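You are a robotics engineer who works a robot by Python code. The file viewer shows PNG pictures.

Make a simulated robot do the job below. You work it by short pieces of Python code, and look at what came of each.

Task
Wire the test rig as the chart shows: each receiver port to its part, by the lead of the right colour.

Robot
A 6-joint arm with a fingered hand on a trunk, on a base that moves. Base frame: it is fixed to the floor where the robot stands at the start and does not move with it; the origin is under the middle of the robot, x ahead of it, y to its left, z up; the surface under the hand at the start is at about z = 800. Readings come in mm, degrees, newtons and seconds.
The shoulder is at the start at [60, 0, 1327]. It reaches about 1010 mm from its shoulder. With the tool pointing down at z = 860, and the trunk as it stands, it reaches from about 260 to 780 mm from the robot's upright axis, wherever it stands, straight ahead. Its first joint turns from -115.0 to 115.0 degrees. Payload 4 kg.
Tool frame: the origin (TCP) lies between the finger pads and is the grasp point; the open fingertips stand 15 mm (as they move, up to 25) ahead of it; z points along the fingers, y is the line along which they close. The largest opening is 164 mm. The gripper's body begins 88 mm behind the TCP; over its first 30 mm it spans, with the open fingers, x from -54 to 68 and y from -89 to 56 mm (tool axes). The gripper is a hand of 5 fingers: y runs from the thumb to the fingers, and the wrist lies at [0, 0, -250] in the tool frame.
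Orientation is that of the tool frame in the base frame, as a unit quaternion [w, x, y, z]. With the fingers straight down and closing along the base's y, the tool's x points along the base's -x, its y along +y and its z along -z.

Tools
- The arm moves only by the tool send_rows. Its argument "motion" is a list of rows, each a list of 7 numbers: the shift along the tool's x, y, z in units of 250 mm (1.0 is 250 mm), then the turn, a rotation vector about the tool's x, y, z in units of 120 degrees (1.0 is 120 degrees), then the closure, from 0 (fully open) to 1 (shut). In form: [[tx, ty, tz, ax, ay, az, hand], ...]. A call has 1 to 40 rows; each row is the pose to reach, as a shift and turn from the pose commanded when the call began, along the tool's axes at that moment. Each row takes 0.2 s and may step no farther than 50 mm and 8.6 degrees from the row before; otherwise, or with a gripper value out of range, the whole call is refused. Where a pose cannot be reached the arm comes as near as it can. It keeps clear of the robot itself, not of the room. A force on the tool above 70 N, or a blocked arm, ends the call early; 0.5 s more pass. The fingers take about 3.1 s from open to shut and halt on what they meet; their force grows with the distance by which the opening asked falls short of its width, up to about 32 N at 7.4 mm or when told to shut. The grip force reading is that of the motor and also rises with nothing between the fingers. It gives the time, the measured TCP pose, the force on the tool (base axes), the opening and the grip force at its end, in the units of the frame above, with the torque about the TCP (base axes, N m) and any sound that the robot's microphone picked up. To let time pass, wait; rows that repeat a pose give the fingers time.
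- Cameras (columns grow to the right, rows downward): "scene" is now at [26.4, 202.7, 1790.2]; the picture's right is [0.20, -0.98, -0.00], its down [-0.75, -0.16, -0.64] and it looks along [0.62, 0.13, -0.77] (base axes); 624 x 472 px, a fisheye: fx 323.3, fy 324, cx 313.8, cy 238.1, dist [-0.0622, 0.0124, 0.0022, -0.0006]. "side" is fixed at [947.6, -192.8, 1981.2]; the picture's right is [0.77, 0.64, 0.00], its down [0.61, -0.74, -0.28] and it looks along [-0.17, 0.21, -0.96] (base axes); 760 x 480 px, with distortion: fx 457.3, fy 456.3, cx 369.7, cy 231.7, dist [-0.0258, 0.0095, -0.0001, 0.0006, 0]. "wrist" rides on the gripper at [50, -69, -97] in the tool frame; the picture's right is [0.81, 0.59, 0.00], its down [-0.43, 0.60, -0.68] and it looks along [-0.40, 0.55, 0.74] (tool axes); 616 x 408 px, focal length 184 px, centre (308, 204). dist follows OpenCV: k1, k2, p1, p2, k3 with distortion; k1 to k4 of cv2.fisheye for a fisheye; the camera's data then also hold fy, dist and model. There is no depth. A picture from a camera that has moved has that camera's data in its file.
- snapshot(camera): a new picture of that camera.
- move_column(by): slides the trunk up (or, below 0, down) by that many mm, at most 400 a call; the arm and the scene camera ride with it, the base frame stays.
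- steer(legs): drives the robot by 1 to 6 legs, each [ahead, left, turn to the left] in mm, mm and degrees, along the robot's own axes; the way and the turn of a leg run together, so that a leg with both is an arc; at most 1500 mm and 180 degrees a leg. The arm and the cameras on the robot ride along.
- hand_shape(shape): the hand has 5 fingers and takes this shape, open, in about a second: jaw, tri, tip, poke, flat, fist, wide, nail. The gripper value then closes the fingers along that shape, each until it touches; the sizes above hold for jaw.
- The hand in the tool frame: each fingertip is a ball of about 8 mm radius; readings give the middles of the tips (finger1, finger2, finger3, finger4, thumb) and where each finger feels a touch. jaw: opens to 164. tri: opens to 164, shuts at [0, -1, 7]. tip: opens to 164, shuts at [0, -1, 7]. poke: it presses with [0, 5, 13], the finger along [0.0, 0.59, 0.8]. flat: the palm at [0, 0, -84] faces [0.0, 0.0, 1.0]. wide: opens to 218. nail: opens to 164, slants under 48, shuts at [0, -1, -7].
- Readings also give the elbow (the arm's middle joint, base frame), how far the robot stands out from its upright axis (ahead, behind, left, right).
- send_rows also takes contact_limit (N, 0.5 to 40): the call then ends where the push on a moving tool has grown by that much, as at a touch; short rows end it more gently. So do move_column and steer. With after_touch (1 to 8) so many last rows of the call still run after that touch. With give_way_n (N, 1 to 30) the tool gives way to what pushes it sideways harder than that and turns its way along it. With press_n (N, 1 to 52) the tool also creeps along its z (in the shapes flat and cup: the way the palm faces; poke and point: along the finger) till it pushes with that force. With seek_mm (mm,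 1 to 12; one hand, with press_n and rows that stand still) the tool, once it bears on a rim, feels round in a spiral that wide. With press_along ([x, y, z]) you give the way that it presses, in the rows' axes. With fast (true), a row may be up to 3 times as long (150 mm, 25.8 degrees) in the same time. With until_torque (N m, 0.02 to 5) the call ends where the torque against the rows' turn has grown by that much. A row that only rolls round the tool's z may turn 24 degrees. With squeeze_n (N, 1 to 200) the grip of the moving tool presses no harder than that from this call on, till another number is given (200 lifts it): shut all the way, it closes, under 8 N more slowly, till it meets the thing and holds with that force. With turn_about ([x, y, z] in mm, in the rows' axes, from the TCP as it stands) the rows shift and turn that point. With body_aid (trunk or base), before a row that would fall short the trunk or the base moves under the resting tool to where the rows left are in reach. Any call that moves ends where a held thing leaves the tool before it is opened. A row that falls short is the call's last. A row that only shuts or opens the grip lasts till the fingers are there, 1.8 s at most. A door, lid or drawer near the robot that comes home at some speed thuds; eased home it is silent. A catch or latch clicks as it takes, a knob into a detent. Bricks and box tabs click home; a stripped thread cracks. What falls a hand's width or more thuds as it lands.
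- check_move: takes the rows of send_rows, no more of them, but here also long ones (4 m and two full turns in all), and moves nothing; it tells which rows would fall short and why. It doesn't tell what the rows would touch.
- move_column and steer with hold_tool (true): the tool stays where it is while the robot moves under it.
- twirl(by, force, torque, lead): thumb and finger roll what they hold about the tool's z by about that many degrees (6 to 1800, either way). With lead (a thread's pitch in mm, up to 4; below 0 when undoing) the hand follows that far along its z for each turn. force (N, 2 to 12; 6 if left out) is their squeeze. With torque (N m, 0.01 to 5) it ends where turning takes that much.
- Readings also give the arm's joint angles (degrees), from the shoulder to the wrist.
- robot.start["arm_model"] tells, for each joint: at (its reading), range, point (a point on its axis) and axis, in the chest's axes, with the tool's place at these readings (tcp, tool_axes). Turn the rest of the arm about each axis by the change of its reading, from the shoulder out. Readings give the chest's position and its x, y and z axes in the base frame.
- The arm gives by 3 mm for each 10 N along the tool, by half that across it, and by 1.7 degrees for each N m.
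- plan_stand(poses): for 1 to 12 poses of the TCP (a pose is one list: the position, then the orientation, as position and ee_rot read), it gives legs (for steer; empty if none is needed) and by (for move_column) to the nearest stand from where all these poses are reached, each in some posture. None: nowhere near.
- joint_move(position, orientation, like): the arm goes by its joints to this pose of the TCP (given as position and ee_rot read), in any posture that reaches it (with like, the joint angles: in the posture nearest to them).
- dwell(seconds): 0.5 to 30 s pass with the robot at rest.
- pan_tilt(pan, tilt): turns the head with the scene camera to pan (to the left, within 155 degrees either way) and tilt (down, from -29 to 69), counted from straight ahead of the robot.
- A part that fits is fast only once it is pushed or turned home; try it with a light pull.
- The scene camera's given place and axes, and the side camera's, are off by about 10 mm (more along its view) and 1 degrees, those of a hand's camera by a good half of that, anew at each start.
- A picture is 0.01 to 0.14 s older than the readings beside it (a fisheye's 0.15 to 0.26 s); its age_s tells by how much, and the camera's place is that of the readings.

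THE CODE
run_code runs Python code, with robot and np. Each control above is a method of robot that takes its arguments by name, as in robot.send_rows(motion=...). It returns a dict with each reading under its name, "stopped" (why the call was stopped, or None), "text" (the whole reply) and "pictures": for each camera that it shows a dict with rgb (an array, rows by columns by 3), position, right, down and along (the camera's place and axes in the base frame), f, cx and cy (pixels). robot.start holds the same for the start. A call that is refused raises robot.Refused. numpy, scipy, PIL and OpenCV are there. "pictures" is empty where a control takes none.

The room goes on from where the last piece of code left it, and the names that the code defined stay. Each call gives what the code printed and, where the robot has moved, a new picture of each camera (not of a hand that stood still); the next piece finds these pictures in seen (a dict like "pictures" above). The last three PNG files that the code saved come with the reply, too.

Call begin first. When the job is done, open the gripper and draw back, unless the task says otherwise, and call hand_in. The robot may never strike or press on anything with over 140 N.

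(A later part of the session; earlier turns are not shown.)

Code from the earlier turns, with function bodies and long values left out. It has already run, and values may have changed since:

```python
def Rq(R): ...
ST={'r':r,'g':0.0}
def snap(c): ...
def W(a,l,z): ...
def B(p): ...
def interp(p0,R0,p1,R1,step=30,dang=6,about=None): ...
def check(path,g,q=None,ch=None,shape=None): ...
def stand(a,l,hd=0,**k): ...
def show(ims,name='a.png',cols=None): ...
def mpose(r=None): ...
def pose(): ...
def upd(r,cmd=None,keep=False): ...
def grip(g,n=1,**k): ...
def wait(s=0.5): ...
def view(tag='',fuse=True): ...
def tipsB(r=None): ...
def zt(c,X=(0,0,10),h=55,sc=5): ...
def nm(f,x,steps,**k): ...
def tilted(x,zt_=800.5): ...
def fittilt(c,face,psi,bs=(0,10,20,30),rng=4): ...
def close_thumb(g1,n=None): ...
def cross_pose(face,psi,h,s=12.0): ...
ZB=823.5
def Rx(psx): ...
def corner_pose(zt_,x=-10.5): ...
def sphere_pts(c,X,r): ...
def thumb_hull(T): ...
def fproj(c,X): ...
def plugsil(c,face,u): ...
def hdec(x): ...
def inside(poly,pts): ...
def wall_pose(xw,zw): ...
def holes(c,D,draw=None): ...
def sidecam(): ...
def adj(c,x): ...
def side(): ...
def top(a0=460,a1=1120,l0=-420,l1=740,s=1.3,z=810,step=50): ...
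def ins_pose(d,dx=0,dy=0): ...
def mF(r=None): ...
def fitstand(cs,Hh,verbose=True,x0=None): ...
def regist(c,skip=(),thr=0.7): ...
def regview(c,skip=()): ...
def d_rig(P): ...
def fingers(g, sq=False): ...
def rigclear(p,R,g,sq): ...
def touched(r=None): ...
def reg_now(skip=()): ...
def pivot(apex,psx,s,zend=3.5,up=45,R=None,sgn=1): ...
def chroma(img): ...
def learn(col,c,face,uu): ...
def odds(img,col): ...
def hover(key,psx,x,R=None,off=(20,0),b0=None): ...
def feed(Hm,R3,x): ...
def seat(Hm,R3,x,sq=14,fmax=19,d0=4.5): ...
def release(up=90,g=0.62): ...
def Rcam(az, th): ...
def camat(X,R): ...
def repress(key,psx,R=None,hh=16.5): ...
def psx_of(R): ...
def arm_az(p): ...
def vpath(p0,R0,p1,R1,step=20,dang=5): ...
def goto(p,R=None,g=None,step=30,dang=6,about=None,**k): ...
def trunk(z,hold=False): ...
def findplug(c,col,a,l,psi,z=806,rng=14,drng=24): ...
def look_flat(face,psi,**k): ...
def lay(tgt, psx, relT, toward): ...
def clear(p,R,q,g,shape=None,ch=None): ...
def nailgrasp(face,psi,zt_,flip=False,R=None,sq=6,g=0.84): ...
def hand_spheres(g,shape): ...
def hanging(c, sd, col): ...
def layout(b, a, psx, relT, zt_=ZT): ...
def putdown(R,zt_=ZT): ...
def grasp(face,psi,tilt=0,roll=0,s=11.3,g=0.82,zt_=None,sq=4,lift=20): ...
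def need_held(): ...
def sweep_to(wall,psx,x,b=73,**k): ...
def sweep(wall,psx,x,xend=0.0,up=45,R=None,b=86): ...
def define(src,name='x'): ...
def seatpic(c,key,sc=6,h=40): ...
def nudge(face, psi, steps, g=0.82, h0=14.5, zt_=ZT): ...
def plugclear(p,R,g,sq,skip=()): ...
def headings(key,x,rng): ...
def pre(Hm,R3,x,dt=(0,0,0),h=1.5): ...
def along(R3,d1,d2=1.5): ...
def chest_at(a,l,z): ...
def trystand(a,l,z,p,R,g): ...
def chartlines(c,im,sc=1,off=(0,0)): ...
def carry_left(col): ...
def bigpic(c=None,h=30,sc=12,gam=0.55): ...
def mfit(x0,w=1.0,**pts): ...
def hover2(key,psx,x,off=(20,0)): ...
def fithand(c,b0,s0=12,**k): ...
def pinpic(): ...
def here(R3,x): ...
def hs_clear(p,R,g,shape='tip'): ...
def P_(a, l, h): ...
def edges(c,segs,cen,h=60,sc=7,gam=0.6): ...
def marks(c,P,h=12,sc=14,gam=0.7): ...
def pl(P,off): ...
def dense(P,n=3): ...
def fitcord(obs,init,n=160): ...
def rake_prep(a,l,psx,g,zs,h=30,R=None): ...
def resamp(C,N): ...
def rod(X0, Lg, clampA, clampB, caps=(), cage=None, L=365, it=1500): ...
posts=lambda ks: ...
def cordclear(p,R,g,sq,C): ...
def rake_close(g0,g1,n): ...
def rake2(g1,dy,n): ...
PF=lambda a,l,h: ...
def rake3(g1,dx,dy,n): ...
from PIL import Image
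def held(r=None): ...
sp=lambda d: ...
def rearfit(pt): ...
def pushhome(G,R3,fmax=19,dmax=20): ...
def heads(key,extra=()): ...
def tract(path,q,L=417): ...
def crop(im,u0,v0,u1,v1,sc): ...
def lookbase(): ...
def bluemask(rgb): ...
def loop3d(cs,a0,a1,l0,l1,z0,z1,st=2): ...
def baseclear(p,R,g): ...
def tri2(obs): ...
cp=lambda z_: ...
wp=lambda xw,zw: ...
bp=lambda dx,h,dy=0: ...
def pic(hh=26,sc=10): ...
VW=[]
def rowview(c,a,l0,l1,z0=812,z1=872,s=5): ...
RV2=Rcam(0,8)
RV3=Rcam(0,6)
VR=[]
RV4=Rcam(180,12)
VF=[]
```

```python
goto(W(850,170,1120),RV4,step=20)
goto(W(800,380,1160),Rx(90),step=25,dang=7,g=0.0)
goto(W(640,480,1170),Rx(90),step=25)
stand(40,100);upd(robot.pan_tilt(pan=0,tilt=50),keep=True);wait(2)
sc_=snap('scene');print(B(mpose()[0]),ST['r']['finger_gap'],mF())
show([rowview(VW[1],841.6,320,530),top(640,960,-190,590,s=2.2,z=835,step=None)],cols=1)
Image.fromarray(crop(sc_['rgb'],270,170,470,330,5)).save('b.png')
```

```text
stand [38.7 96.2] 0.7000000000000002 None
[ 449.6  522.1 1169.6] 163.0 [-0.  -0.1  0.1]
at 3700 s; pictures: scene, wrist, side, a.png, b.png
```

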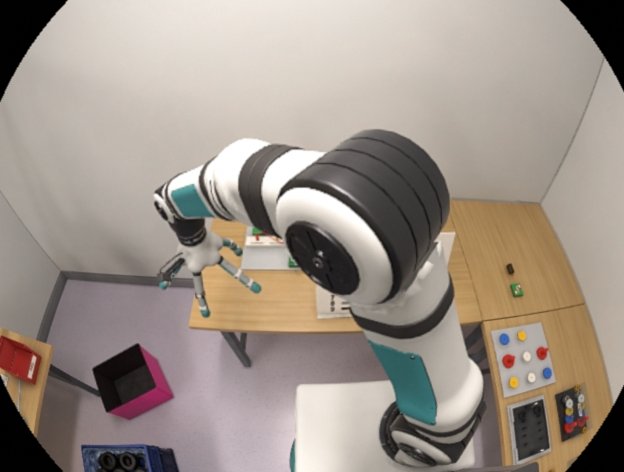

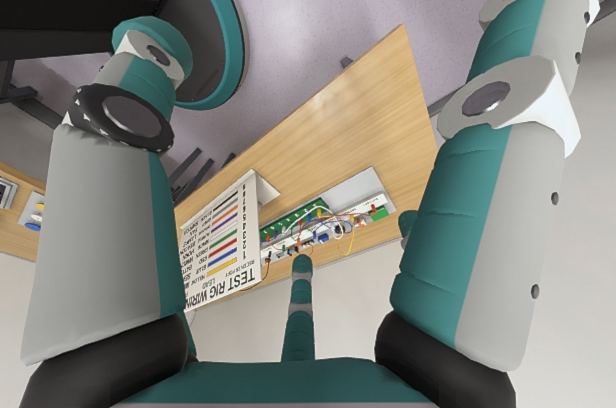

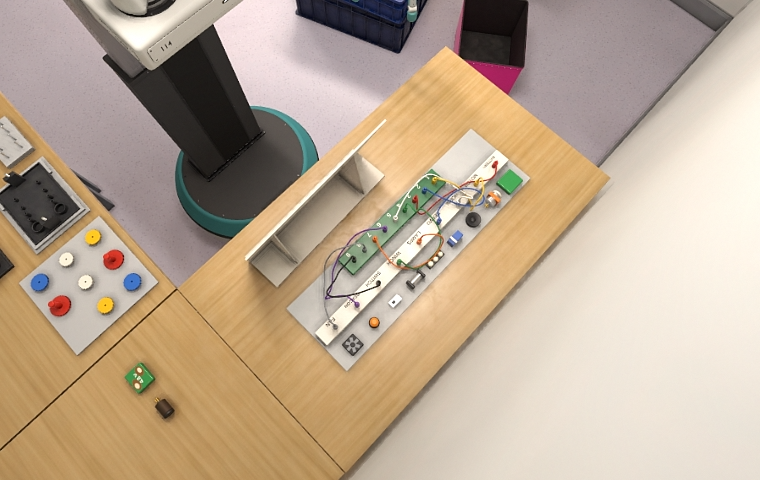

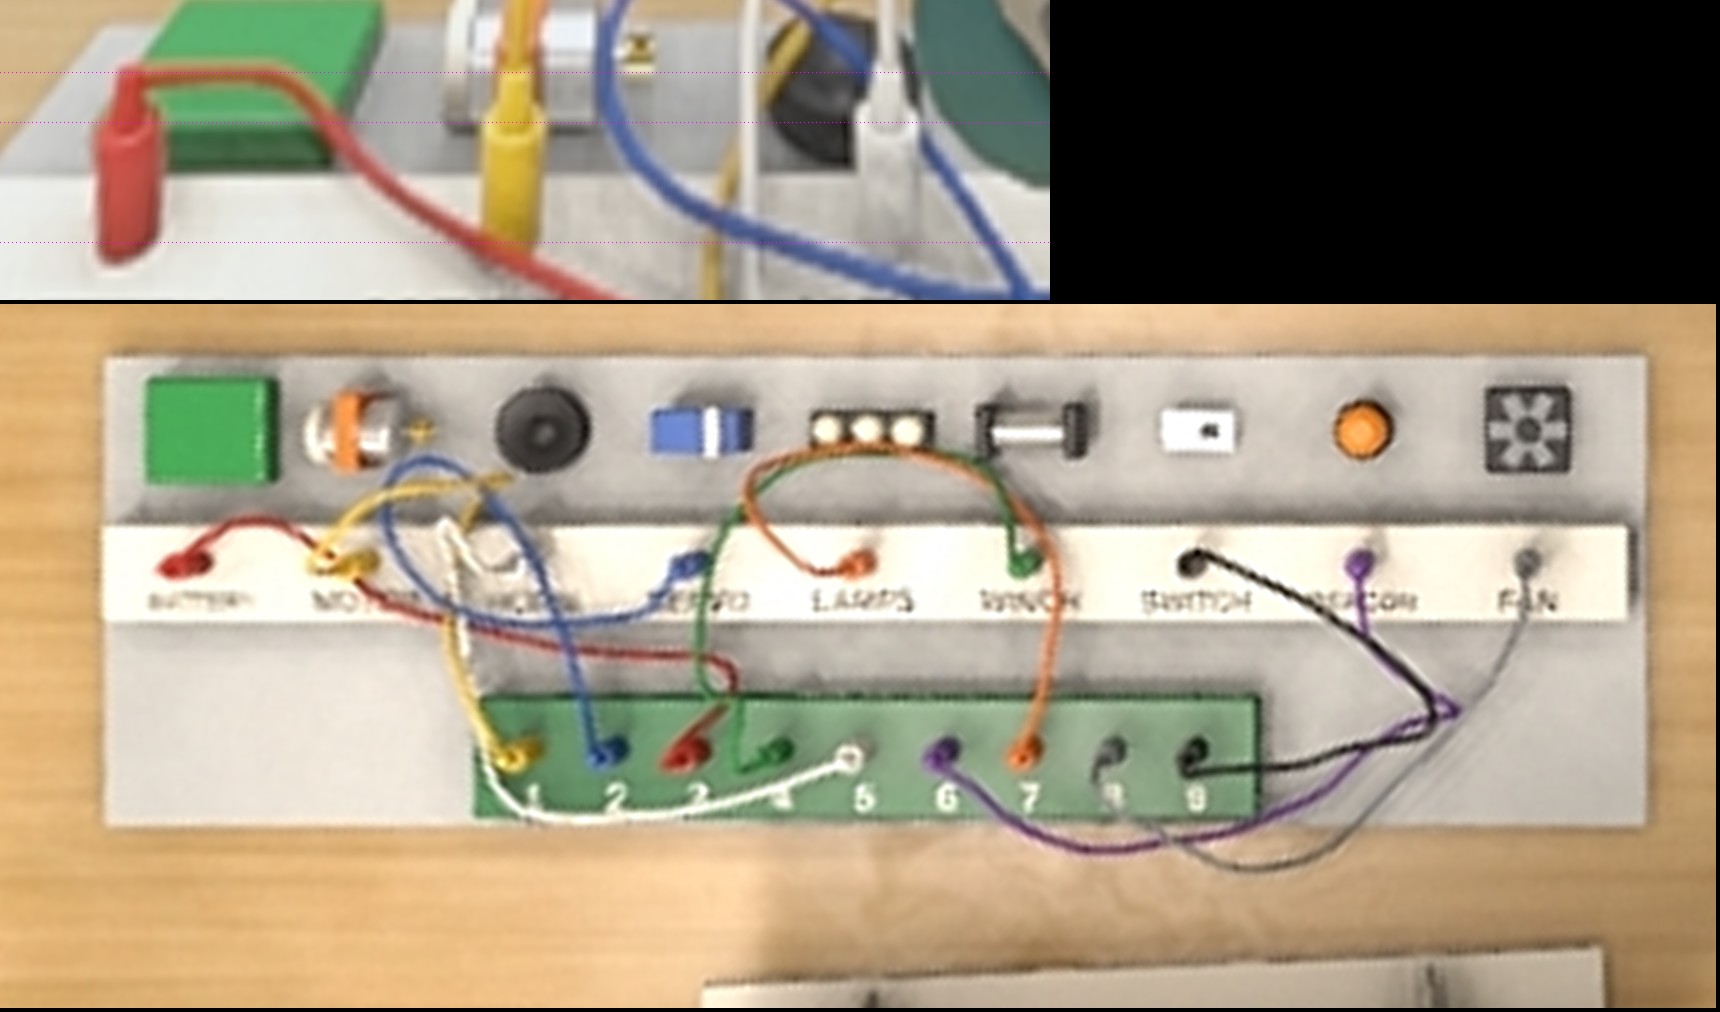

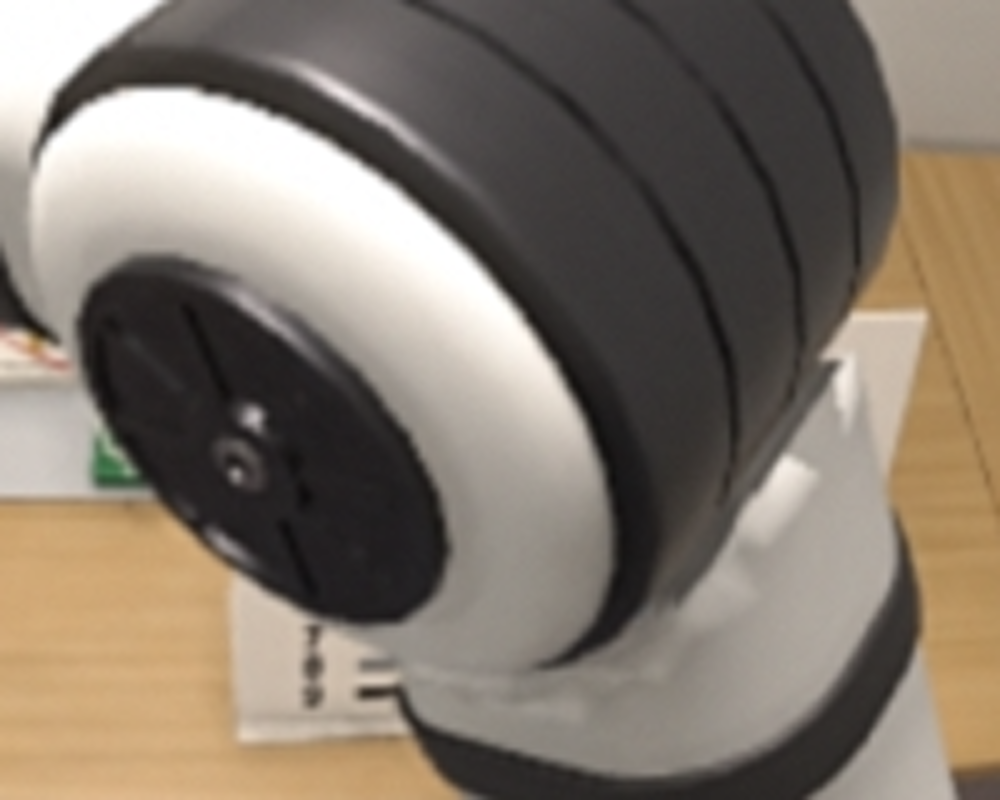

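Request:
hand_in()

```text
Handed in.
```

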